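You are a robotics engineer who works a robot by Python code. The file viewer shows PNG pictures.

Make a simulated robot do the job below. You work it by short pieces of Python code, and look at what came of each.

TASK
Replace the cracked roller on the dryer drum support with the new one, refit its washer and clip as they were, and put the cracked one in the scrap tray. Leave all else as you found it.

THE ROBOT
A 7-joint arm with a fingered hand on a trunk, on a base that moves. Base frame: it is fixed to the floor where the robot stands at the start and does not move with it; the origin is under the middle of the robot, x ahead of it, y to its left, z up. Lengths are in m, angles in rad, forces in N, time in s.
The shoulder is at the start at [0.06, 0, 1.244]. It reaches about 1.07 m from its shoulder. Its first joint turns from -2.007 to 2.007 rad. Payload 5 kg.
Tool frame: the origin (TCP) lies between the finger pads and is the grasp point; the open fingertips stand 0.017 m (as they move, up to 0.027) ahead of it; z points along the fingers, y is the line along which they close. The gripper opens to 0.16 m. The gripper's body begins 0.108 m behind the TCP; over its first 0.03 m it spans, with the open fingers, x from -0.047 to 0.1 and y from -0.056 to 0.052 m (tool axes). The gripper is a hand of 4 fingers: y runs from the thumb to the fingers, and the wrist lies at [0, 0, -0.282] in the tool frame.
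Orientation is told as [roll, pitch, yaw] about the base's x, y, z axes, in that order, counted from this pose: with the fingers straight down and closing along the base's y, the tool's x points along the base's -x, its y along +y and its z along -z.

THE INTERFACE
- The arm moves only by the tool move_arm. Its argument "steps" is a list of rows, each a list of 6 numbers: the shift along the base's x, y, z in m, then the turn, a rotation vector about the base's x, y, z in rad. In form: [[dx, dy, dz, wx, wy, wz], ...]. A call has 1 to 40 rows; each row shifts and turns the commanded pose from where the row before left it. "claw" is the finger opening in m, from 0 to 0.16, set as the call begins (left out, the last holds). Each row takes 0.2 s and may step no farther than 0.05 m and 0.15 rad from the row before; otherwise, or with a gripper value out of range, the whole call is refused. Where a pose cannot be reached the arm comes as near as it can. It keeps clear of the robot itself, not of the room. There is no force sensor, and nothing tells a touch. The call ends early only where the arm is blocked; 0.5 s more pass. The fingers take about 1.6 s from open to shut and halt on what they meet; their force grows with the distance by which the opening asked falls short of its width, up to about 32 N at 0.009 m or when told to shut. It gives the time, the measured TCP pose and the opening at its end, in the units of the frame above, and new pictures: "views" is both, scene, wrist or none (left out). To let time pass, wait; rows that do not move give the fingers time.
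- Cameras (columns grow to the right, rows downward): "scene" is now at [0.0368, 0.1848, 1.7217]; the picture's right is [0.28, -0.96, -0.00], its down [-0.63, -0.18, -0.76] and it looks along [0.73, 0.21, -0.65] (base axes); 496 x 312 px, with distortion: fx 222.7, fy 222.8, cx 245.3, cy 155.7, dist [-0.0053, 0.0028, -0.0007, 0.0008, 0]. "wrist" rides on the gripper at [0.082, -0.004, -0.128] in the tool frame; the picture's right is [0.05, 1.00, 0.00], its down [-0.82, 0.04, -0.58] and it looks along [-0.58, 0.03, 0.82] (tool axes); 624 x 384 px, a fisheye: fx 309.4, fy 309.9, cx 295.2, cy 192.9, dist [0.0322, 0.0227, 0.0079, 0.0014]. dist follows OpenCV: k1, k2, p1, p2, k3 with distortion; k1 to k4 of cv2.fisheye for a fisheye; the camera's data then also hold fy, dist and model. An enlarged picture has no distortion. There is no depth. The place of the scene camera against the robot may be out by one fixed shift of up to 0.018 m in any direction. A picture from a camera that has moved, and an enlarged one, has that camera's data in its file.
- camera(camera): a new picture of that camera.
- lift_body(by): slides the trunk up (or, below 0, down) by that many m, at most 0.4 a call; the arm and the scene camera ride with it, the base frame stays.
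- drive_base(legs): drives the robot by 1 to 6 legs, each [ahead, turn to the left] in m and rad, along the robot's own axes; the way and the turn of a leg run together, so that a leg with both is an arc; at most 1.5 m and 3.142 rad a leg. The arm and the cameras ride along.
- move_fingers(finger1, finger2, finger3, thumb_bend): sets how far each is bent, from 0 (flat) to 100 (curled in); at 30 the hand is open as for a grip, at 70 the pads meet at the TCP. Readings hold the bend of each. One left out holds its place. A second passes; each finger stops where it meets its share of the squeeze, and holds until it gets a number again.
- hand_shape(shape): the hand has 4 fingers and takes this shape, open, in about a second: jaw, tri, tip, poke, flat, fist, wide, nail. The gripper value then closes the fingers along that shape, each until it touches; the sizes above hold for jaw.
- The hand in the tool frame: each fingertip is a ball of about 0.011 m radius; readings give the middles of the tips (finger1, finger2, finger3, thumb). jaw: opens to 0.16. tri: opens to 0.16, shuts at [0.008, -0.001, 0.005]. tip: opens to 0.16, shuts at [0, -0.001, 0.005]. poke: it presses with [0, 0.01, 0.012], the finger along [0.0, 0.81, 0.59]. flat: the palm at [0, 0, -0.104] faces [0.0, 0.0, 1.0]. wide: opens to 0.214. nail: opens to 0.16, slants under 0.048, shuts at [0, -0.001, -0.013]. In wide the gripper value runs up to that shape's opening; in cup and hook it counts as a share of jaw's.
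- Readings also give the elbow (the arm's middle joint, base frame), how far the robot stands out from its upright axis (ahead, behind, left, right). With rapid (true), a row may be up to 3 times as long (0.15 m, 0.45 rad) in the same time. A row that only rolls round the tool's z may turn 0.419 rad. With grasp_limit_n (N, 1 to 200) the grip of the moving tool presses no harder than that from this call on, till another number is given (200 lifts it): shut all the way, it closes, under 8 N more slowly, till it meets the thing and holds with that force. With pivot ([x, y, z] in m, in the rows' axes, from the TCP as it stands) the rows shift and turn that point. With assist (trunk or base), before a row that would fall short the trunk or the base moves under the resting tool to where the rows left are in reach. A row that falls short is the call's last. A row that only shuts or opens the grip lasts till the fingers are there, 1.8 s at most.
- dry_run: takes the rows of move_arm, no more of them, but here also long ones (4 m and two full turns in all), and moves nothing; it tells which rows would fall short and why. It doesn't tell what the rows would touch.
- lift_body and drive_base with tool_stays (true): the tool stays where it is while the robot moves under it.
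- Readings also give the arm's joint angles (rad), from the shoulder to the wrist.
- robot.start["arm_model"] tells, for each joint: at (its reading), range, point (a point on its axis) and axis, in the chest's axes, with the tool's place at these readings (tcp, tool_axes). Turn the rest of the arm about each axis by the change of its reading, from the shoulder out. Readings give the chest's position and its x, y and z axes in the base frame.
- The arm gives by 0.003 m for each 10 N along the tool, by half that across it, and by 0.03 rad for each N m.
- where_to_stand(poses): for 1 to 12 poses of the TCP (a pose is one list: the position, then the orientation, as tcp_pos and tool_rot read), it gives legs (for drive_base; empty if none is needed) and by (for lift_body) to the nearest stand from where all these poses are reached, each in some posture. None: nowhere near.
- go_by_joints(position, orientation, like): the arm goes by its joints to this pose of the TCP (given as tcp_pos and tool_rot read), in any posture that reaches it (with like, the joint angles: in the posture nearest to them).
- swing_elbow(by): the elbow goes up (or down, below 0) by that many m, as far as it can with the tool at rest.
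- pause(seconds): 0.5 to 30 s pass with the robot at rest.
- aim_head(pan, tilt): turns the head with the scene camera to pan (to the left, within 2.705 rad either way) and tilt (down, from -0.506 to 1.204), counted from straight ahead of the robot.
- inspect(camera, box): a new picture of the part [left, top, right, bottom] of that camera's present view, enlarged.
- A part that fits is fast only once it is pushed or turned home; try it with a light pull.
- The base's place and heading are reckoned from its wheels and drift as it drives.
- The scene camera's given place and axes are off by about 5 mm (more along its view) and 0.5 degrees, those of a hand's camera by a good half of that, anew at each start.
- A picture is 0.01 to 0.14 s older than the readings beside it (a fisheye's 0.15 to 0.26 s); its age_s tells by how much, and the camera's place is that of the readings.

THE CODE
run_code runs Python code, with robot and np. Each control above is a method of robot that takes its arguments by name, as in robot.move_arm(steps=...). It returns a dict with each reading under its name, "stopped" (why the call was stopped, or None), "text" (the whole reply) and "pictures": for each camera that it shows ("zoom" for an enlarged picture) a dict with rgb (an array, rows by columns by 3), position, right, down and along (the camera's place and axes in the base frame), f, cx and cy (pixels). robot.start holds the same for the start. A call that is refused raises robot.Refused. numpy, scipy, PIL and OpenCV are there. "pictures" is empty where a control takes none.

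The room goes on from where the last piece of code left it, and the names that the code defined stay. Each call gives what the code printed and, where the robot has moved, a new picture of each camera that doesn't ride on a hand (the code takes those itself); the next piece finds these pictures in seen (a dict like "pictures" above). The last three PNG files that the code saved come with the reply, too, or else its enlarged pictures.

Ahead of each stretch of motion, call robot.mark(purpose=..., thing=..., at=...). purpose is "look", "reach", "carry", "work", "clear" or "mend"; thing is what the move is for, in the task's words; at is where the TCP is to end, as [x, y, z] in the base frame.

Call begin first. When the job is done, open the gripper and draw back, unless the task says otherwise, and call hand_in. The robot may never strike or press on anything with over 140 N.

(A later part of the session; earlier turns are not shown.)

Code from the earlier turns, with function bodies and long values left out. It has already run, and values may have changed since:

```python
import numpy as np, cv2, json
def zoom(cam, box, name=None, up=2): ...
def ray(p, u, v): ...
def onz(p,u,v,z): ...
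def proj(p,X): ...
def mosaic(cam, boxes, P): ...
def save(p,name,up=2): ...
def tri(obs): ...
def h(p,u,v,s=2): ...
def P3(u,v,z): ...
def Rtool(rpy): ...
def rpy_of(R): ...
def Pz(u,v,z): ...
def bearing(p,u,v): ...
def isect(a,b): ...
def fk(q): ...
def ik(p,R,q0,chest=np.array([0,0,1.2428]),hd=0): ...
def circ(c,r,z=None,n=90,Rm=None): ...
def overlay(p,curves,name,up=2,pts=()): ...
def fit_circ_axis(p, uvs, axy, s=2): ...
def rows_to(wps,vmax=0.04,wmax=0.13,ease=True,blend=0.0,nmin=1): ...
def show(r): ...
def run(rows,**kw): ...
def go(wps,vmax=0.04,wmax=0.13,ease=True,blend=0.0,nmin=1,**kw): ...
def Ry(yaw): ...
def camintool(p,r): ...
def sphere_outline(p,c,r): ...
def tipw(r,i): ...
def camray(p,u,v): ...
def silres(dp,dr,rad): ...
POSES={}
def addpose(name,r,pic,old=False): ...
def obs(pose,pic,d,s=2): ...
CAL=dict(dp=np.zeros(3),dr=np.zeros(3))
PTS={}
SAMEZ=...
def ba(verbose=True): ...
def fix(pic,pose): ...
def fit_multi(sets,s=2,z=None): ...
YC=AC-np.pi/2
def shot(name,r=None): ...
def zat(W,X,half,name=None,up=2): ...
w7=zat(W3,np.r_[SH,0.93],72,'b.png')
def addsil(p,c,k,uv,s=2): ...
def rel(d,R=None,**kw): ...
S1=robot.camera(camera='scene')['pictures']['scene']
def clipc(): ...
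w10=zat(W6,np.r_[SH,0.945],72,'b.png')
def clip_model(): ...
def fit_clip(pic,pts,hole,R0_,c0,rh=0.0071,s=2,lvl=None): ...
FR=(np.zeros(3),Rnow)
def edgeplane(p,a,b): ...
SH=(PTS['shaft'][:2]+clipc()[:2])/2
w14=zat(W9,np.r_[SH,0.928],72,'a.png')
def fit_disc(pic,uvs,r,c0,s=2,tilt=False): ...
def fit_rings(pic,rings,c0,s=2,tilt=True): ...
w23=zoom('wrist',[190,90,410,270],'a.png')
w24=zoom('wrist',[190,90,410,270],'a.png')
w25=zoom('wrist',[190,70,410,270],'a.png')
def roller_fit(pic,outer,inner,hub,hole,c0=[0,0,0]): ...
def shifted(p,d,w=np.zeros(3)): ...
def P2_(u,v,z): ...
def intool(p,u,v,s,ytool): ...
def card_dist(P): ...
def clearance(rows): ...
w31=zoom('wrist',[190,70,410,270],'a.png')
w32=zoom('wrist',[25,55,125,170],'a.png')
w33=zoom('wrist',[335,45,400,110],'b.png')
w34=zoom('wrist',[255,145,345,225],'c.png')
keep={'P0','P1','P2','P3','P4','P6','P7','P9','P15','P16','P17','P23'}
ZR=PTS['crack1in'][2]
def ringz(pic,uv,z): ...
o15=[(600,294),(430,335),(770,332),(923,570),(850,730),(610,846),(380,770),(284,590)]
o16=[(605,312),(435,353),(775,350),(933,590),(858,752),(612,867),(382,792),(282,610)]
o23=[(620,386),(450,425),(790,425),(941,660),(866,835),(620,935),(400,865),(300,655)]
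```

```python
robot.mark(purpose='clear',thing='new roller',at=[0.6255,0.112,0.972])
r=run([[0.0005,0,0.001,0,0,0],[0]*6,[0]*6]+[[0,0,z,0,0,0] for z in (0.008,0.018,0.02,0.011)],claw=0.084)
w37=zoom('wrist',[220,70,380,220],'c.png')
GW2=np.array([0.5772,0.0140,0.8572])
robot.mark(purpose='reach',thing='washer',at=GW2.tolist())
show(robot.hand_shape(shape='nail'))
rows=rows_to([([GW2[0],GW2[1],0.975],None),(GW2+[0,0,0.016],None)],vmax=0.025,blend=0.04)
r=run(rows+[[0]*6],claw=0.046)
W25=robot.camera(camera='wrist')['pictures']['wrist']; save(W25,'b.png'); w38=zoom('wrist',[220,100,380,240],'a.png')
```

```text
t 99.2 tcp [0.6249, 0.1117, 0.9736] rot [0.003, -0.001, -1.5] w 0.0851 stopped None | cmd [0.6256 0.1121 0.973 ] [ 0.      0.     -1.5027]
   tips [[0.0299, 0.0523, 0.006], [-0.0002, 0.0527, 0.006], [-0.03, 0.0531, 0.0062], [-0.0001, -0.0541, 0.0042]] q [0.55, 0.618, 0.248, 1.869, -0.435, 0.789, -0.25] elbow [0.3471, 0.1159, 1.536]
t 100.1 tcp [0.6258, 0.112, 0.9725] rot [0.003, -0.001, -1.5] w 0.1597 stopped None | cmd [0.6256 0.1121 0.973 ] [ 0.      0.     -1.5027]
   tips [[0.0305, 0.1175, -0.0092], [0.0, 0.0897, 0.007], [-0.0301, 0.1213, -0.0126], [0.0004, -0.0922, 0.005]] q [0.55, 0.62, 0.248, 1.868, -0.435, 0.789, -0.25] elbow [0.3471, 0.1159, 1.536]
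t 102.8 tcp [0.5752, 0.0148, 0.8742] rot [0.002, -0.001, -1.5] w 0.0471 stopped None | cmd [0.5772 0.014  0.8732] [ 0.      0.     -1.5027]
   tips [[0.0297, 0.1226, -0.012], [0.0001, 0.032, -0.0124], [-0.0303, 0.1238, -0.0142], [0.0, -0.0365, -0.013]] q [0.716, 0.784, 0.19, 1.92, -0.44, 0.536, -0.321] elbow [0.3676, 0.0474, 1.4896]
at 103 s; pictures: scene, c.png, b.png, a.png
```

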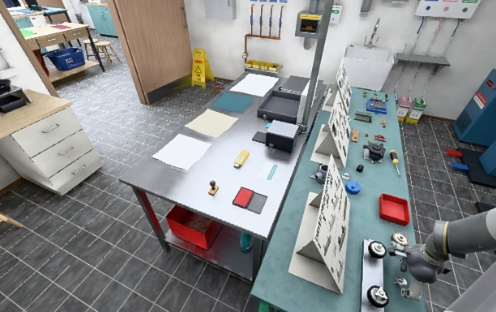

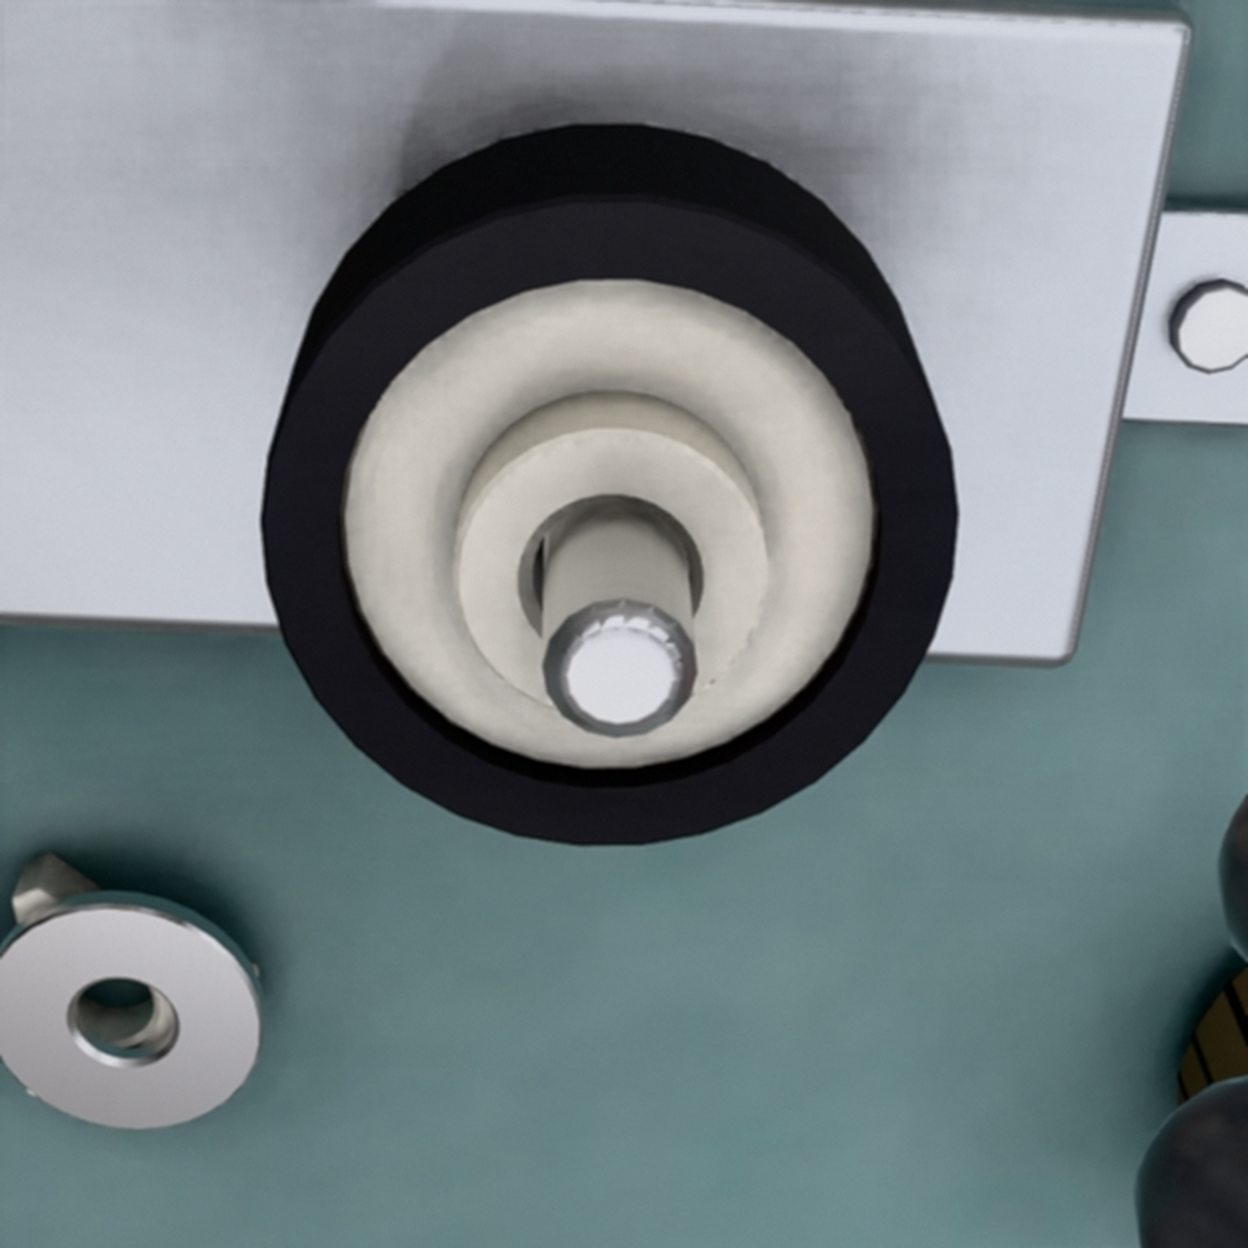

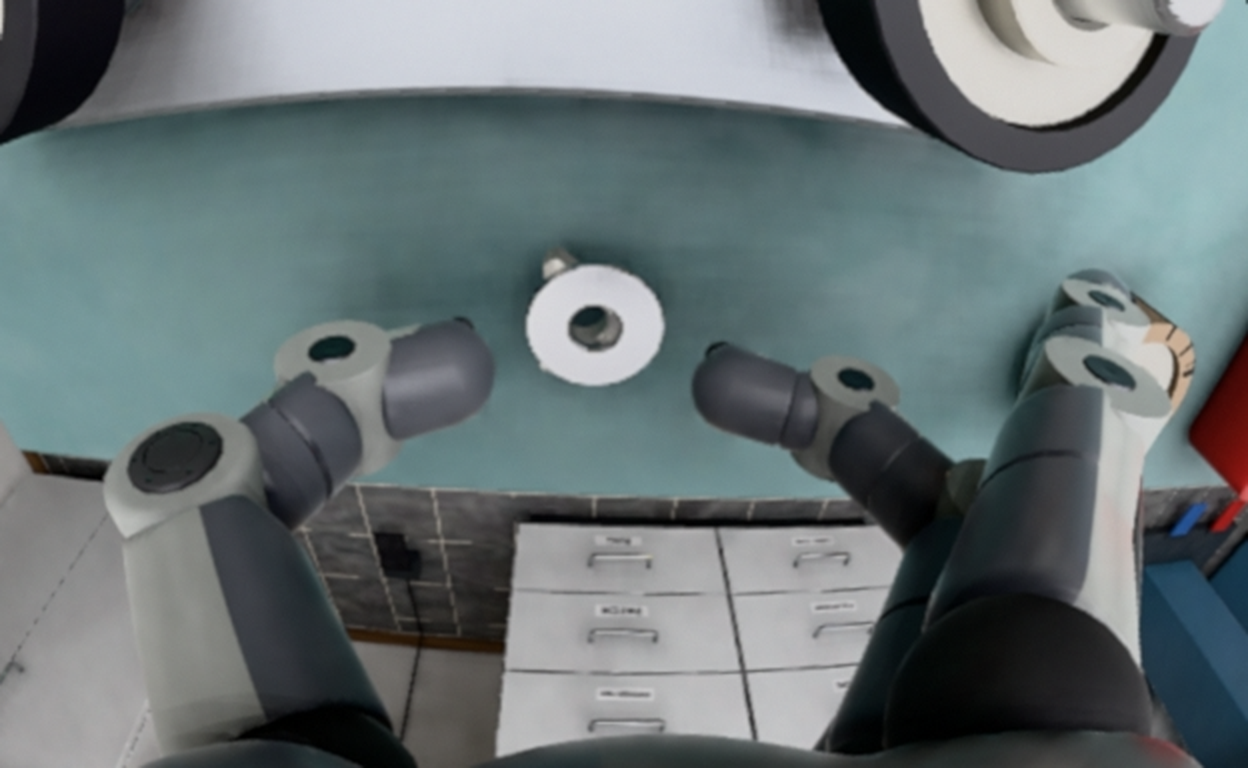

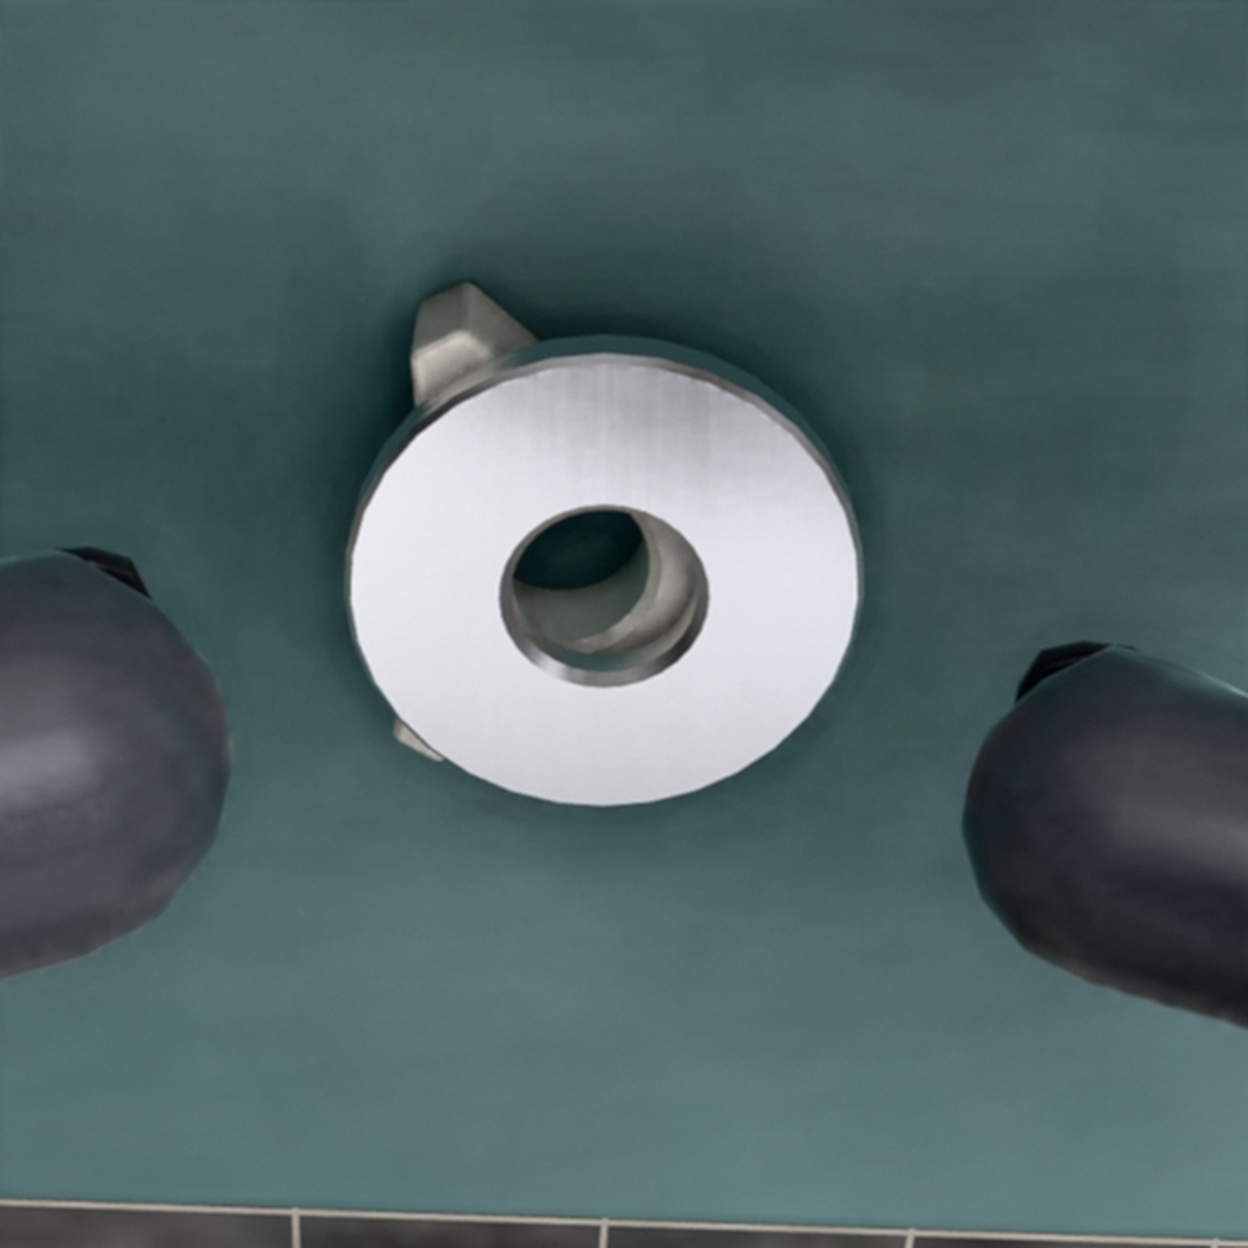

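```python
wp=fit_rings(fix(w38,FR),[([(352,580),(450,407),(608,364),(760,408),(857,585),(780,743),(603,806),(440,758)],0.0176,0),([(499,597),(604,504),(709,599),(604,687)],0.0073,0)],[0,0,-0.01],tilt=False); print(wp)
d=np.array(wp[0])/1000-np.array([-0.0012,0.0012,0.0062]); print(d*1000)
r=run([[d[0]*.6,d[1]*.6,d[2]*.35,0,0,0],[d[0]*.4,d[1]*.4,d[2]*.35,0,0,0],[0,0,d[2]*.2,0,0,0],[0,0,d[2]*.1,0,0,0],[0]*6],claw=0.042)
w39=zoom('wrist',[220,110,380,250],'a.png')
```

```text
(array([ -0.5668,   0.9506, -11.0247]), array([0.0001, 0.0001]), np.float64(0.21))
[  0.6332  -0.2494 -17.2247]
t 104.0 tcp [0.5765, 0.0128, 0.8573] rot [0.002, -0.001, -1.5] w 0.0403 stopped None | cmd [0.5778 0.0138 0.856 ] [ 0.      0.     -1.5027]
   tips [[0.0306, 0.1245, -0.0134], [0.0005, 0.0307, -0.0118], [-0.0296, 0.1253, -0.0152], [-0.0009, -0.0339, -0.0144]] q [0.707, 0.824, 0.178, 1.906, -0.44, 0.504, -0.305] elbow [0.3787, 0.047, 1.4759]
at 104 s; pictures: scene, a.png
```

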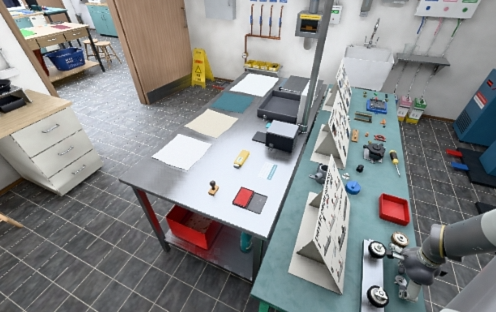

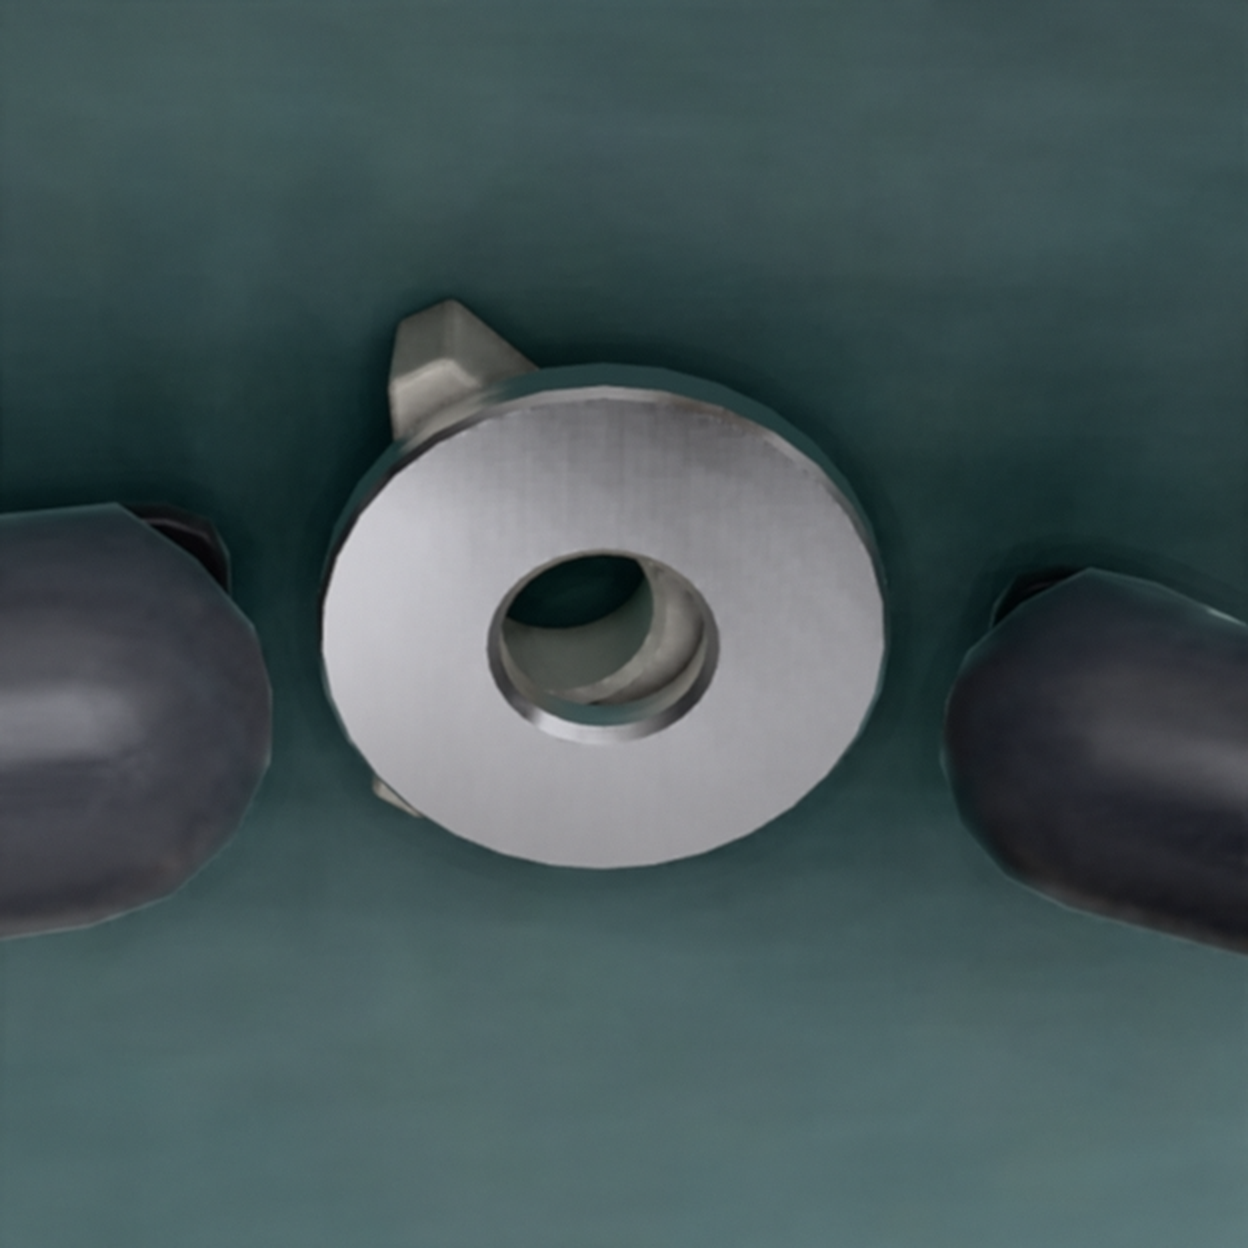

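```python
r=run([[0]*6],claw=0.0,grasp_limit_n=5)
w40=zoom('wrist',[220,110,380,250],'b.png')
robot.mark(purpose='carry',thing='washer, onto the shaft',at=[SH[0],SH[1],0.9255])
r=run([[0,0,z,0,0,0] for z in (0.003,0.006,0.008,0.008)])
w41=zoom('wrist',[220,110,380,250],'a.png')
```

```text
t 105.1 tcp [0.5764, 0.0129, 0.8577] rot [0.002, -0.001, -1.5] w 0.0286 stopped None | cmd [0.5778 0.0138 0.856 ] [ 0.      0.     -1.5027]
   tips [[0.0298, 0.1219, -0.0123], [0.0001, 0.0232, -0.0118], [-0.0302, 0.1192, -0.0115], [-0.0004, -0.0283, -0.0133]] q [0.707, 0.824, 0.178, 1.906, -0.44, 0.504, -0.307] elbow [0.3787, 0.047, 1.4759]
t 106.4 tcp [0.5788, 0.0131, 0.8807] rot [0.003, -0.001, -1.5] w 0.0247 stopped None | cmd [0.5778 0.0138 0.881 ] [ 0.      0.     -1.5027]
   tips [[0.0295, 0.0998, 0.0024], [-0.0005, 0.0232, -0.0111], [-0.031, 0.1009, 0.0023], [0.0003, -0.0273, -0.0129]] q [0.721, 0.773, 0.194, 1.916, -0.438, 0.552, -0.333] elbow [0.3633, 0.0523, 1.4941]
at 106 s; pictures: scene, b.png, a.png
```

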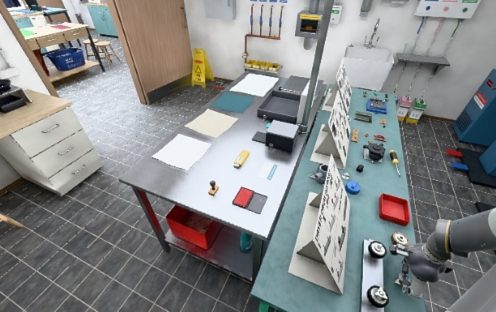

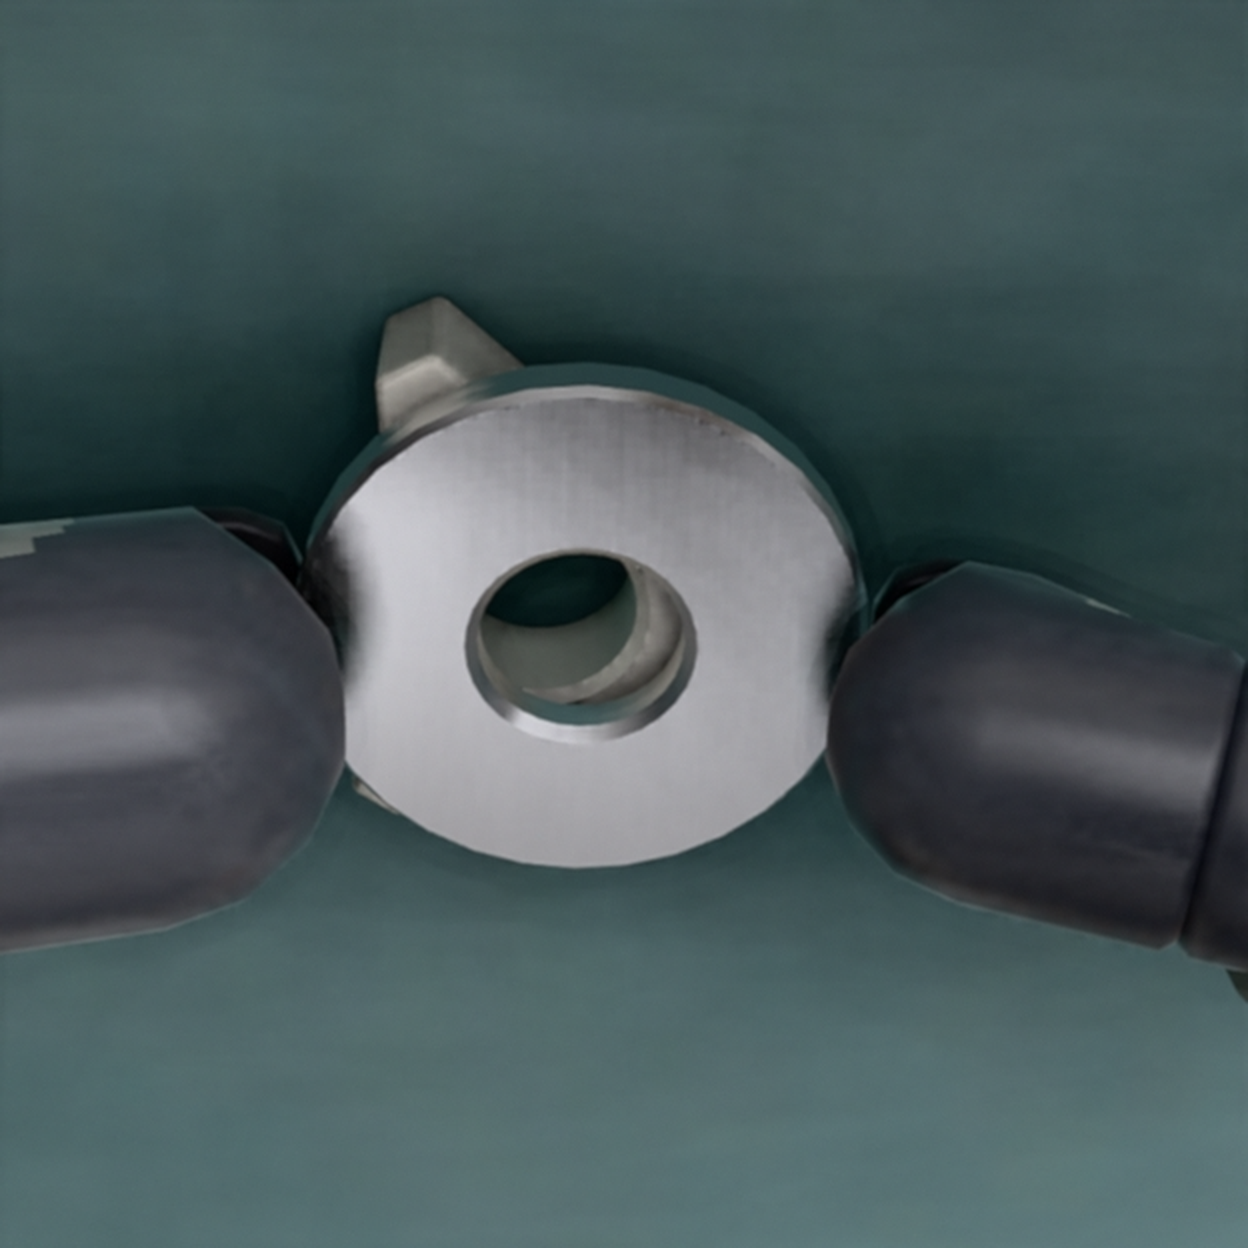

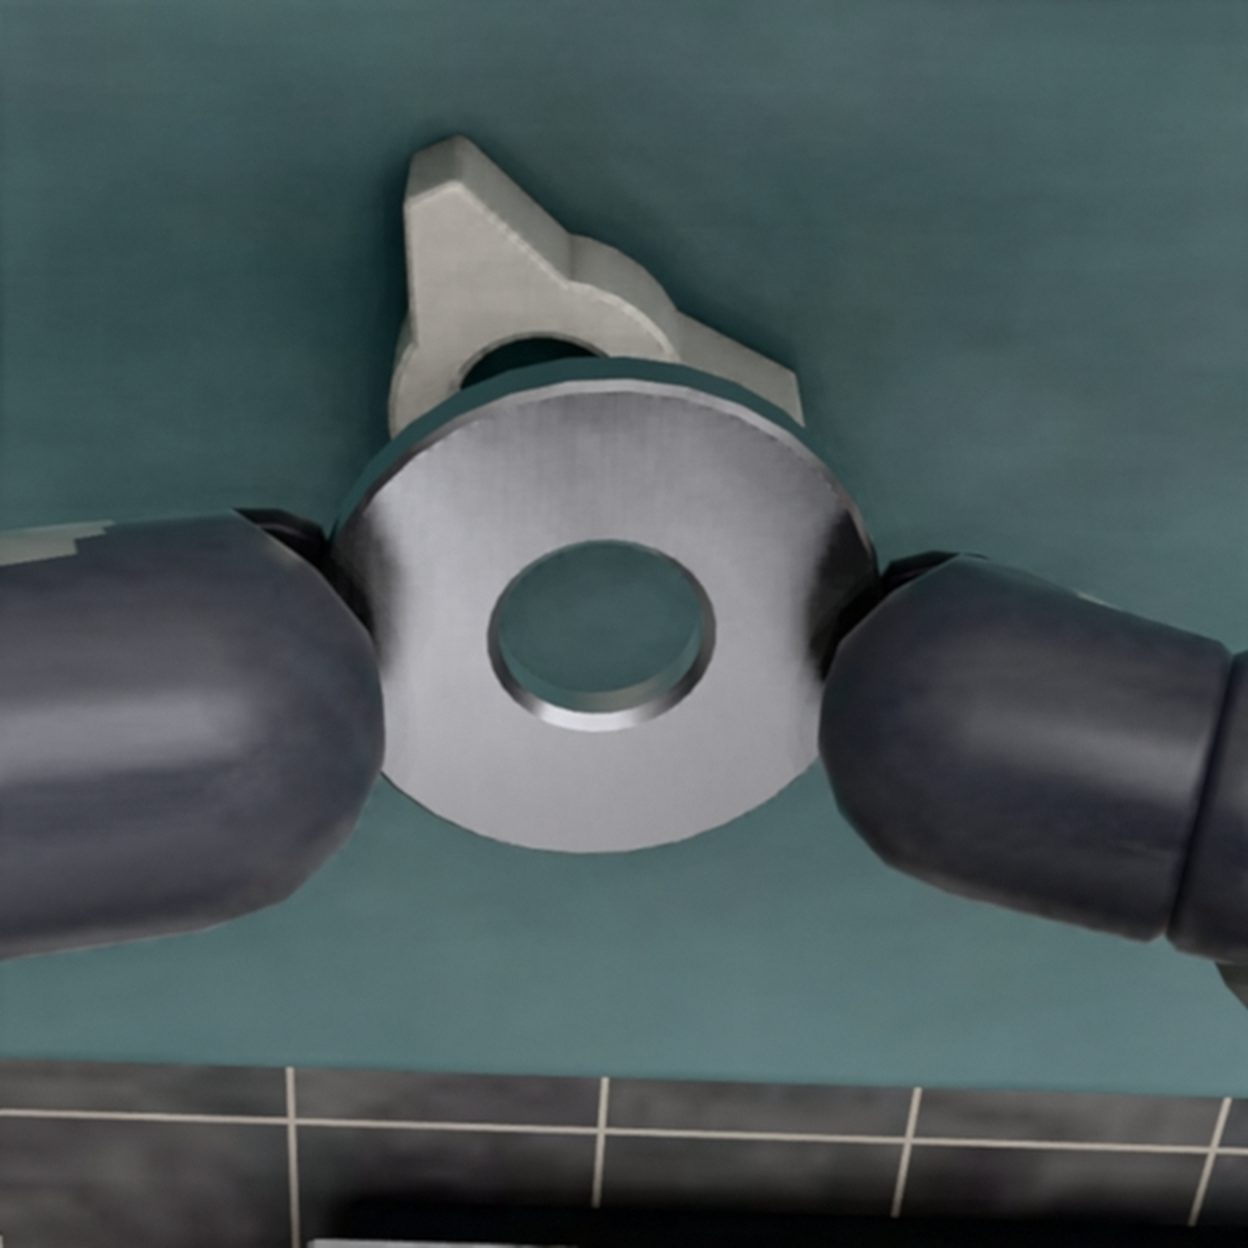

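```python
AW=np.array([SH[0]+0.0002,SH[1]-0.0003,0.9490])
rows=rows_to([([0.58,0.02,0.965],None),(np.r_[AW[:2],0.968],None),(AW+[0,0,0.003],None)],vmax=0.022,blend=0.03)+[[0,0,-0.003,0,0,0],[0]*6]
r=run(rows)
W26=shot('P26'); w42=zoom('wrist',[220,90,380,240],'a.png'); w43=zoom('wrist',[265,140,335,205],'b.png')
```

```text
t 108.9 tcp [0.6286, 0.1107, 0.9483] rot [0.002, -0.001, -1.5] w 0.0255 stopped None | cmd [0.6268 0.1124 0.949 ] [ 0.      0.     -1.5027]
   tips [[0.0295, 0.0998, 0.0024], [0.0, 0.0232, -0.0122], [-0.031, 0.1009, 0.0023], [0.0003, -0.0273, -0.0129]] q [0.536, 0.67, 0.229, 1.859, -0.433, 0.74, -0.229] elbow [0.3606, 0.1129, 1.5255]
P26 reading [0.6286 0.1107 0.9483] [ 0.002 -0.001 -1.5  ] from cam [0.6276 0.1095 0.949 ] [-0.0016 -0.0016 -1.4988]
at 109 s; pictures: scene, a.png, b.png
```

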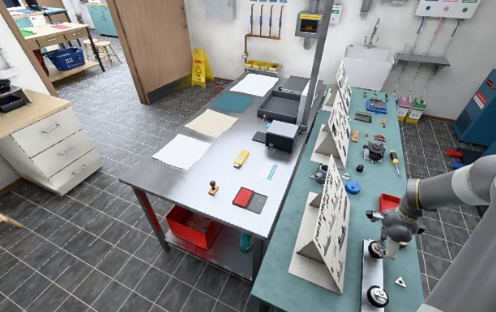

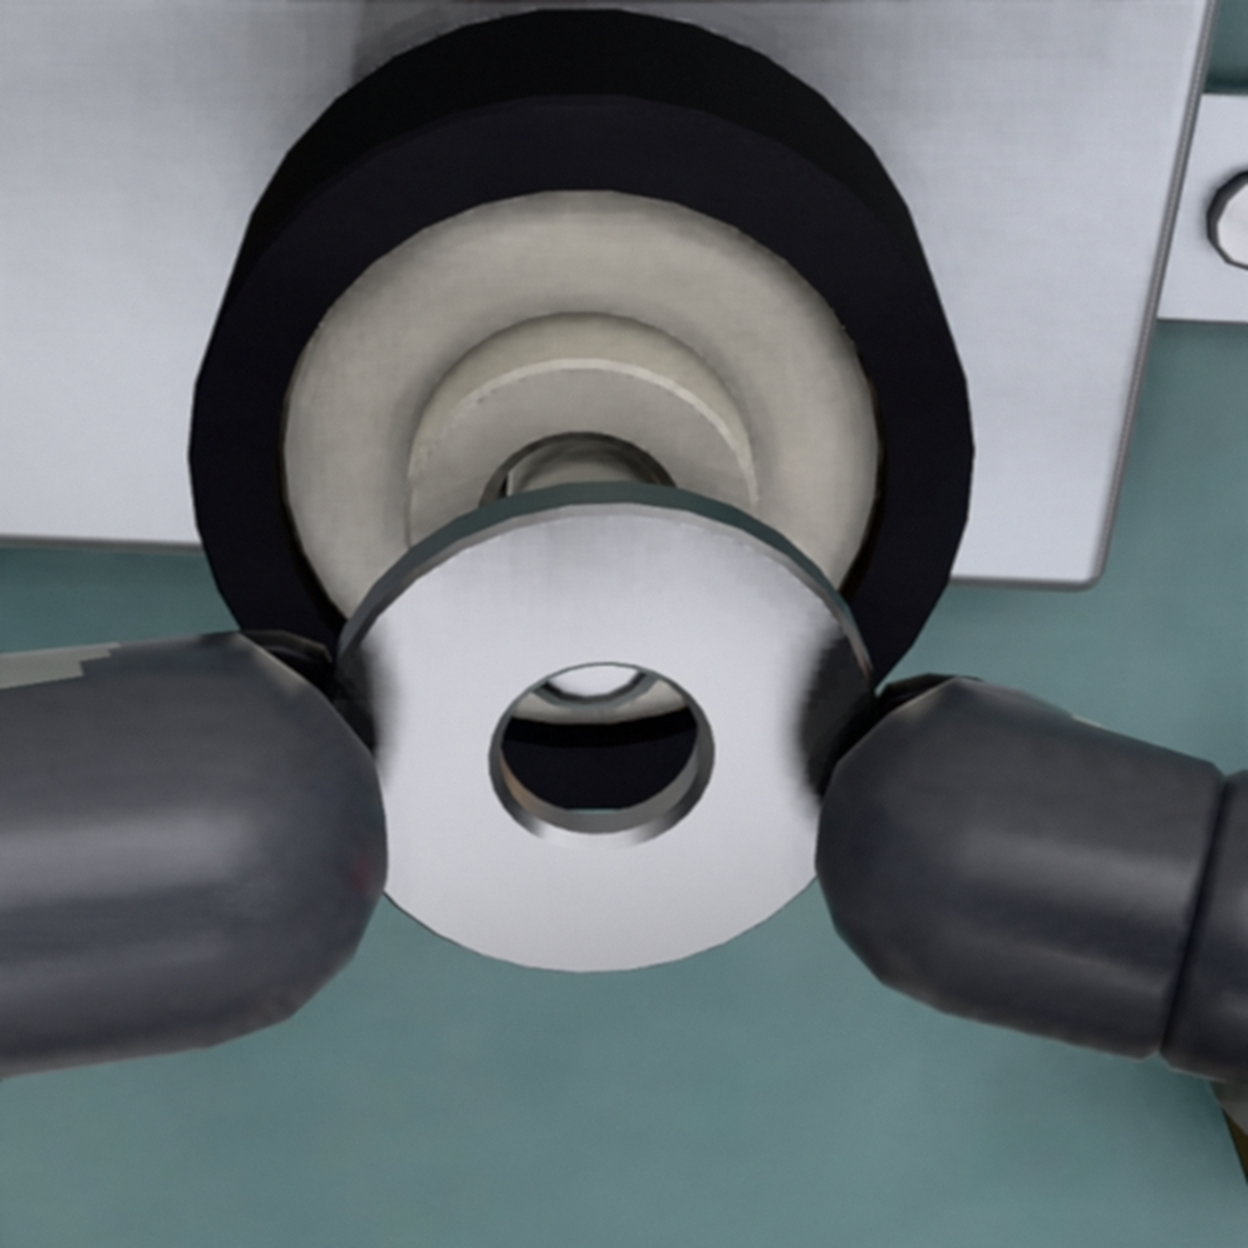

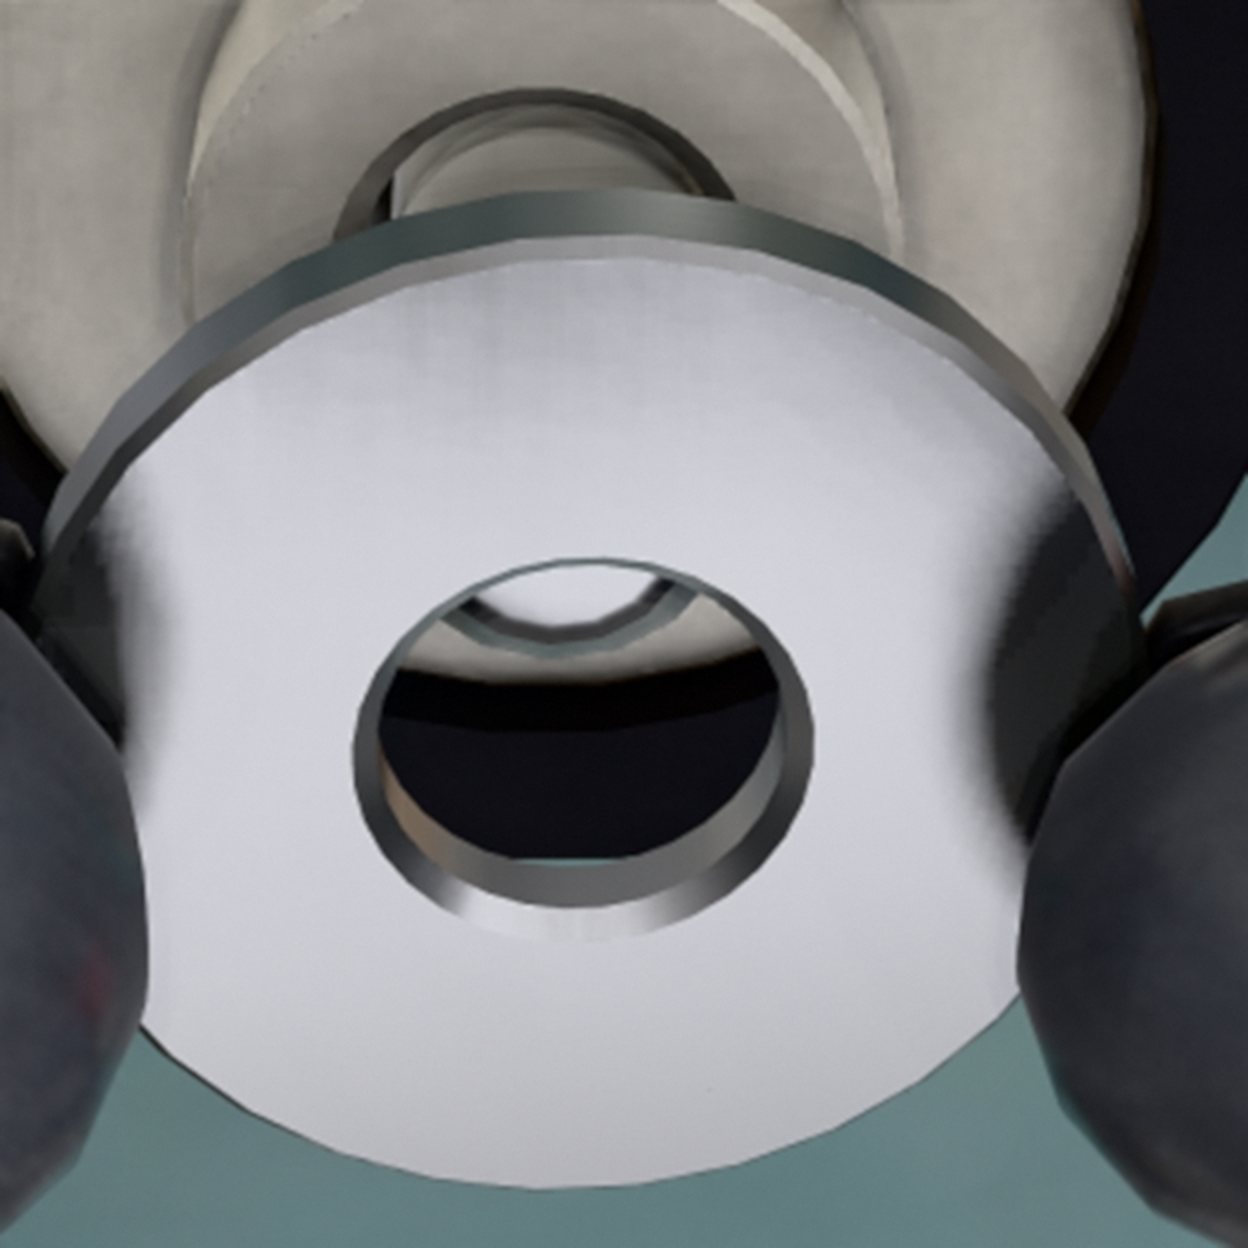

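```python
p42=fix(w42,FR); p43=fix(w43,FR)
ty=fit_rings(p42,[([(585,96),(380,150),(790,150),(973,450),(930,625),(600,809),(235,620),(189,455)],0.0296,0)],[0,0,-0.03],tilt=False); print('tyre',ty)
wa=fit_rings(p43,[([(130,465),(300,330),(590,259),(860,317),(1050,465),(920,1080),(570,1189),(250,1115)],0.0173,0),([(353,755),(585,556),(815,742),(580,940)],0.0073,0)],[0,0,0.003]); print('washer',wa)
zs=ty[0][2]/1000+0.0226
print('zs',zs)
for z in (zs,-0.0066):
    a=fit_multi([(p43,[(475,597),(515,619),(555,627),(605,620),(650,590)])],z=z); e=onz(*h(p43,555,627),z); print(z,a[0]*1000,e*1000)
# flat radius from an earlier view
pp=fix(w14,'P9'); print('flat',fit_multi([(pp,[(578,783),(650,724),(721,783),(649,842)])],z=0.9421))
pp=fix(w14,'P9'); print('washer flat',fit_multi([(pp,[(364,650),(430,485),(660,400),(860,470),(949,640),(880,810),(650,899),(440,810)])],z=0.9297))
```

```text
tyre (array([ -2.3328,   3.2977, -29.6692]), array([ 0.    , -0.0002]), np.float64(0.25))
washer (array([-0.9715,  1.7716,  5.7459]), array([ 3.3576, -0.1693]), np.float64(0.24))
zs -0.007069169024171207
-0.007069169024171207 [ -1.741    2.6068 642.5829   3.9589] [-1.4331 -1.3353 -7.0692]
-0.0066 [ -1.773    2.8745 638.0699   3.9451] [-1.4662 -1.054  -6.6   ]
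flat (array([0.6265, 0.1122, 0.92  , 0.004 ]), 1e-05)
washer flat (array([0.6269, 0.1127, 0.92  , 0.0176]), 0.0003)
at 109 s; pictures: none, as the robot has not moved
```

```python
r=run([[-0.0007,0.0017,-0.002,0,0,0],[0,0,-0.002,0,0,0],[0]*6])
W27=shot('P27'); w44=zoom('wrist',[265,140,335,205],'b.png')
```

```text
t 109.7 tcp [0.6258, 0.1131, 0.946] rot [0.002, -0.001, -1.5] w 0.0259 stopped None | cmd [0.6261 0.1141 0.945 ] [ 0.      0.     -1.5027]
   tips [[0.0295, 0.0998, 0.0024], [0.0, 0.0232, -0.0122], [-0.031, 0.1009, 0.0023], [0.0003, -0.0273, -0.0129]] q [0.531, 0.672, 0.227, 1.866, -0.431, 0.728, -0.218] elbow [0.363, 0.1117, 1.5235]
P27 reading [0.6258 0.1131 0.946 ] [ 0.002 -0.001 -1.5  ] from cam [0.6247 0.1123 0.9445] [ 0.0015 -0.0007 -1.4992]
at 110 s; pictures: scene, b.png
```

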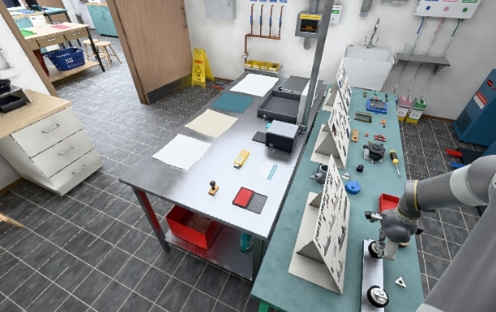

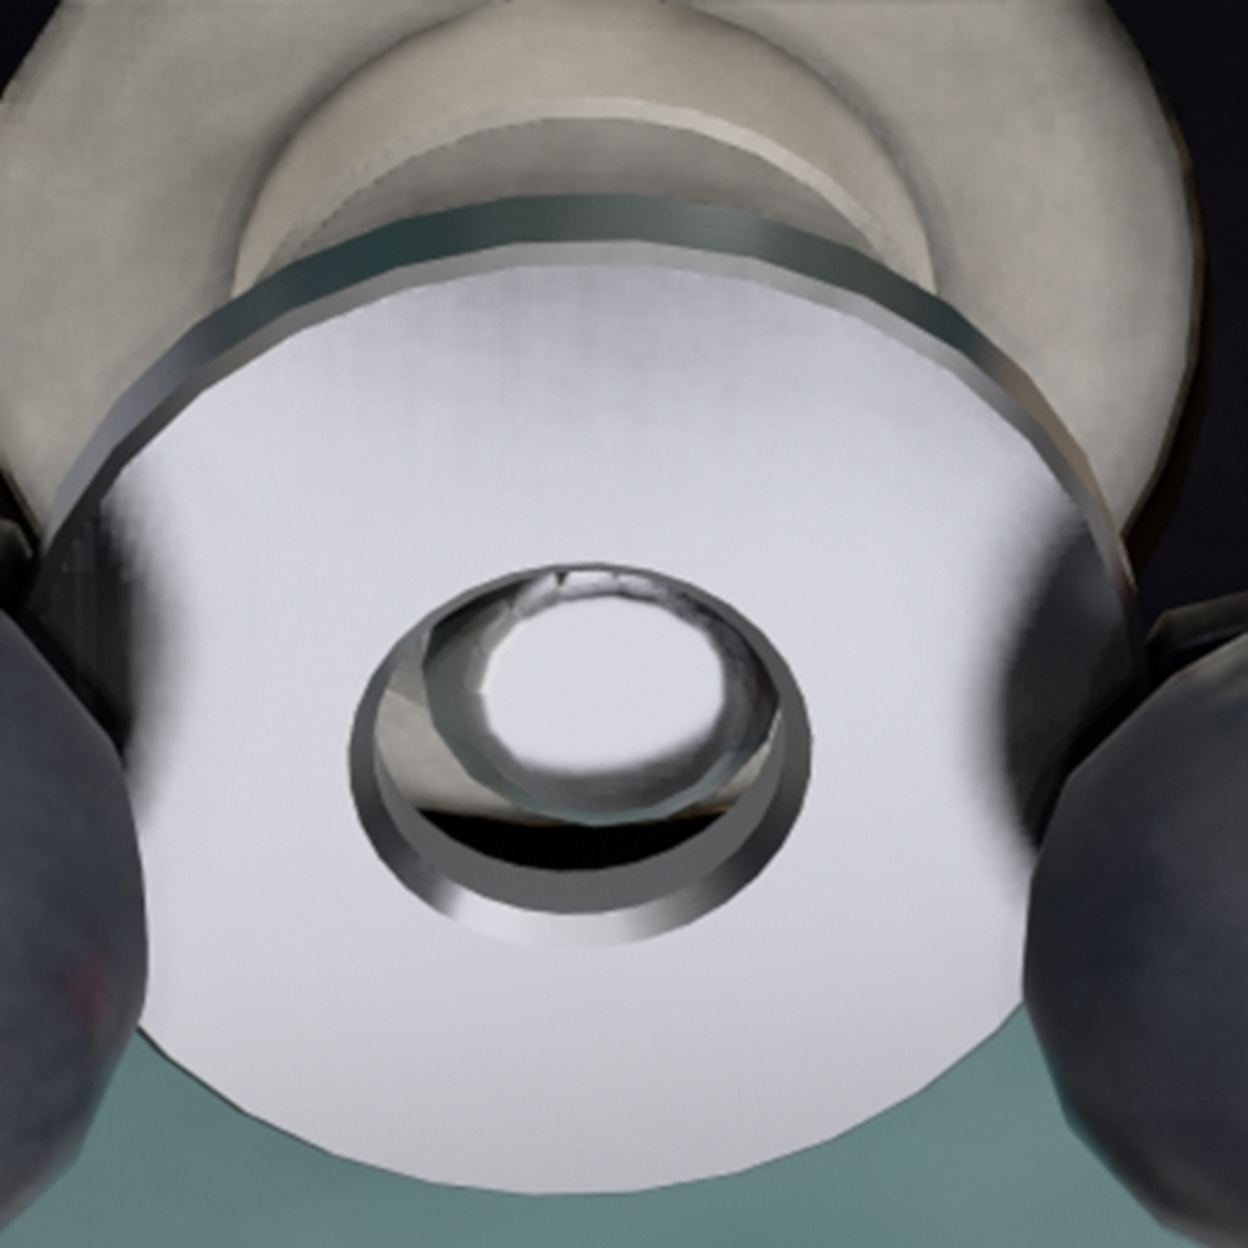

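```python
p44=fix(w44,FR)
wa=fit_rings(p44,[([(125,470),(300,332),(590,264),(860,322),(1055,475),(920,1090),(575,1194),(245,1115)],0.0176,0),([(348,762),(585,562),(813,745),(578,947)],0.00742,0)],[0,0,0.003]); print('washer',wa)
for z in (-0.0025,-0.0031,-0.004): print(z,onz(*h(p44,604,694),z)*1000)
sh=fit_rings(p44,[([(424,660),(450,760),(520,808),(600,826),(690,808),(750,760),(779,690)],0.0058,0)],[0,0,-0.004],tilt=False); print(sh)
hb=fit_rings(p44,[([(600,117),(450,145),(330,225),(750,145),(860,230)],0.0128,0)],[0,0,-0.02],tilt=False); print(hb)
print('hub now',onz(*h(p44,600,117),0.9256-0.9452)*1000)
pp=fix(w37,(np.array([0.6252,0.1118,0.9731]),Ry(YC))); print('hub edge ref',(onz(*h(pp,610,428),0.9256)-onz(*h(pp,620,676),0.9421))*1000)
```

```text
washer (array([-0.8918,  0.7814,  4.5422]), array([ 2.5362, -0.75  ]), np.float64(0.18))
-0.0025 [ 0.1522 -0.9746 -2.5   ]
-0.0031 [ 0.2033 -1.3452 -3.1   ]
-0.004 [ 0.28   -1.9013 -4.    ]
(array([-0.2066,  1.1691, -0.0339]), array([-0., -0.]), np.float64(0.08))
(array([  0.3125,  -3.829 , -25.8034]), array([0., 0.]), np.float64(0.12))
hub now [ -1.3752  11.7067 -19.6   ]
hub edge ref [ -2.3171  13.7429 -16.5   ]
at 110 s; pictures: none, as the robot has not moved
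```

```python
r=run([[0.0009,-0.0016,0,0,0,0],[0,0,-0.0015,0,0,0],[0,0,-0.002,0,0,0],[0,0,-0.002,0,0,0],[0,0,-0.002,0,0,0],[0,0,-0.002,0,0,0]])
w45=zoom('wrist',[220,110,380,250],'a.png')
```

```text
t 111.4 tcp [0.6256, 0.1125, 0.9345] rot [0.002, -0.001, -1.5] w 0.026 stopped None | cmd [0.627  0.1125 0.9355] [ 0.      0.     -1.5027]
   tips [[0.0295, 0.0998, 0.0024], [0.0, 0.0232, -0.0122], [-0.031, 0.1009, 0.0023], [0.0003, -0.0273, -0.0129]] q [0.527, 0.695, 0.222, 1.862, -0.431, 0.707, -0.209] elbow [0.3696, 0.1111, 1.5175]
at 111 s; pictures: scene, a.png
```

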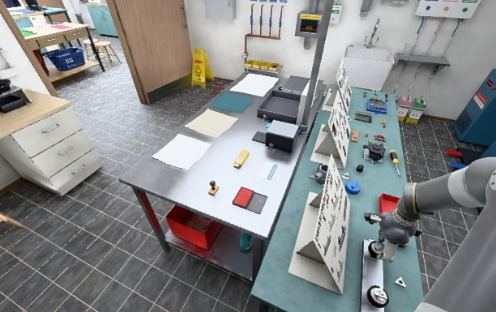

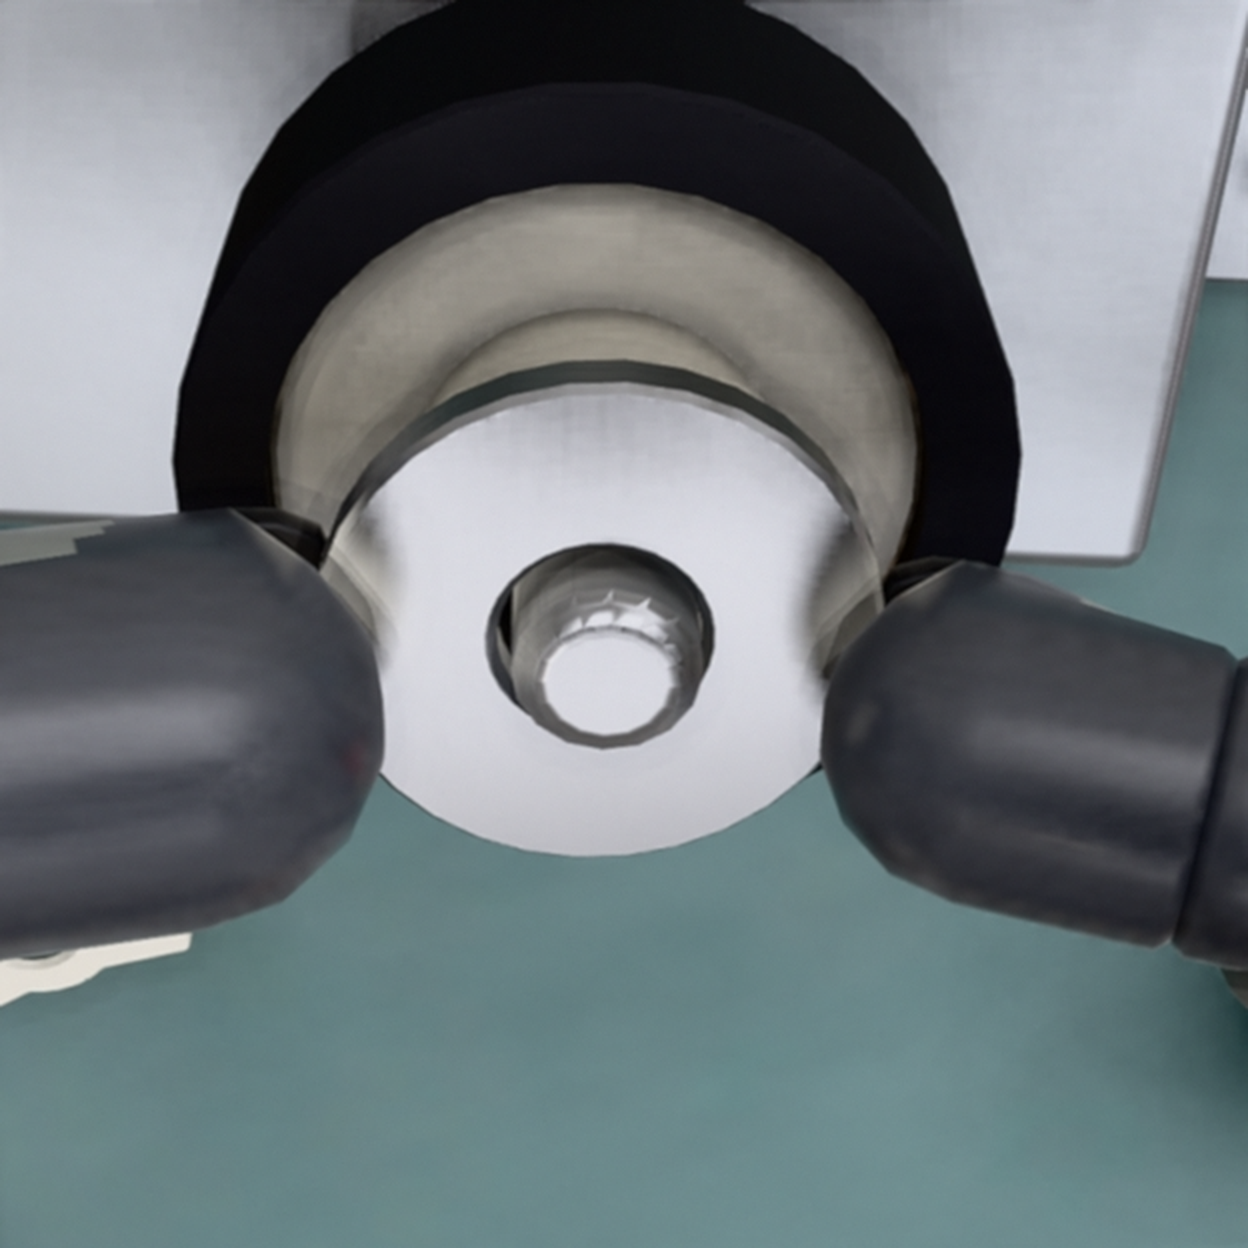

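```python
r=run([[0.0002,0,-0.003,0,0,0],[0,0,-0.004,0,0,0],[0,0,-0.002,0,0,0]])
robot.mark(purpose='clear',thing='washer',at=[0.627,0.1125,0.975])
r=run([[0]*6],claw=0.046,grasp_limit_n=10)
w46=zoom('wrist',[220,110,380,250],'a.png')
```

```text
t 112.3 tcp [0.6281, 0.1125, 0.9259] rot [0.004, -0.001, -1.496] w 0.0264 stopped None | cmd [0.6272 0.1125 0.9265] [ 0.      0.     -1.5027]
   tips [[0.0295, 0.0998, 0.0024], [0.0, 0.0232, -0.0122], [-0.031, 0.1009, 0.0023], [0.0003, -0.0273, -0.0129]] q [0.522, 0.714, 0.216, 1.855, -0.431, 0.691, -0.202] elbow [0.3744, 0.1113, 1.5123]
t 113.8 tcp [0.627, 0.1134, 0.925] rot [0.004, -0.002, -1.499] w 0.0472 stopped None | cmd [0.6272 0.1125 0.9265] [ 0.      0.     -1.5027]
   tips [[0.0297, 0.1211, -0.0122], [0.0003, 0.0331, -0.0121], [-0.0299, 0.123, -0.0132], [0.0005, -0.0363, -0.014]] q [0.52, 0.714, 0.215, 1.857, -0.431, 0.689, -0.201] elbow [0.3744, 0.1113, 1.5123]
at 114 s; pictures: scene, a.png
```

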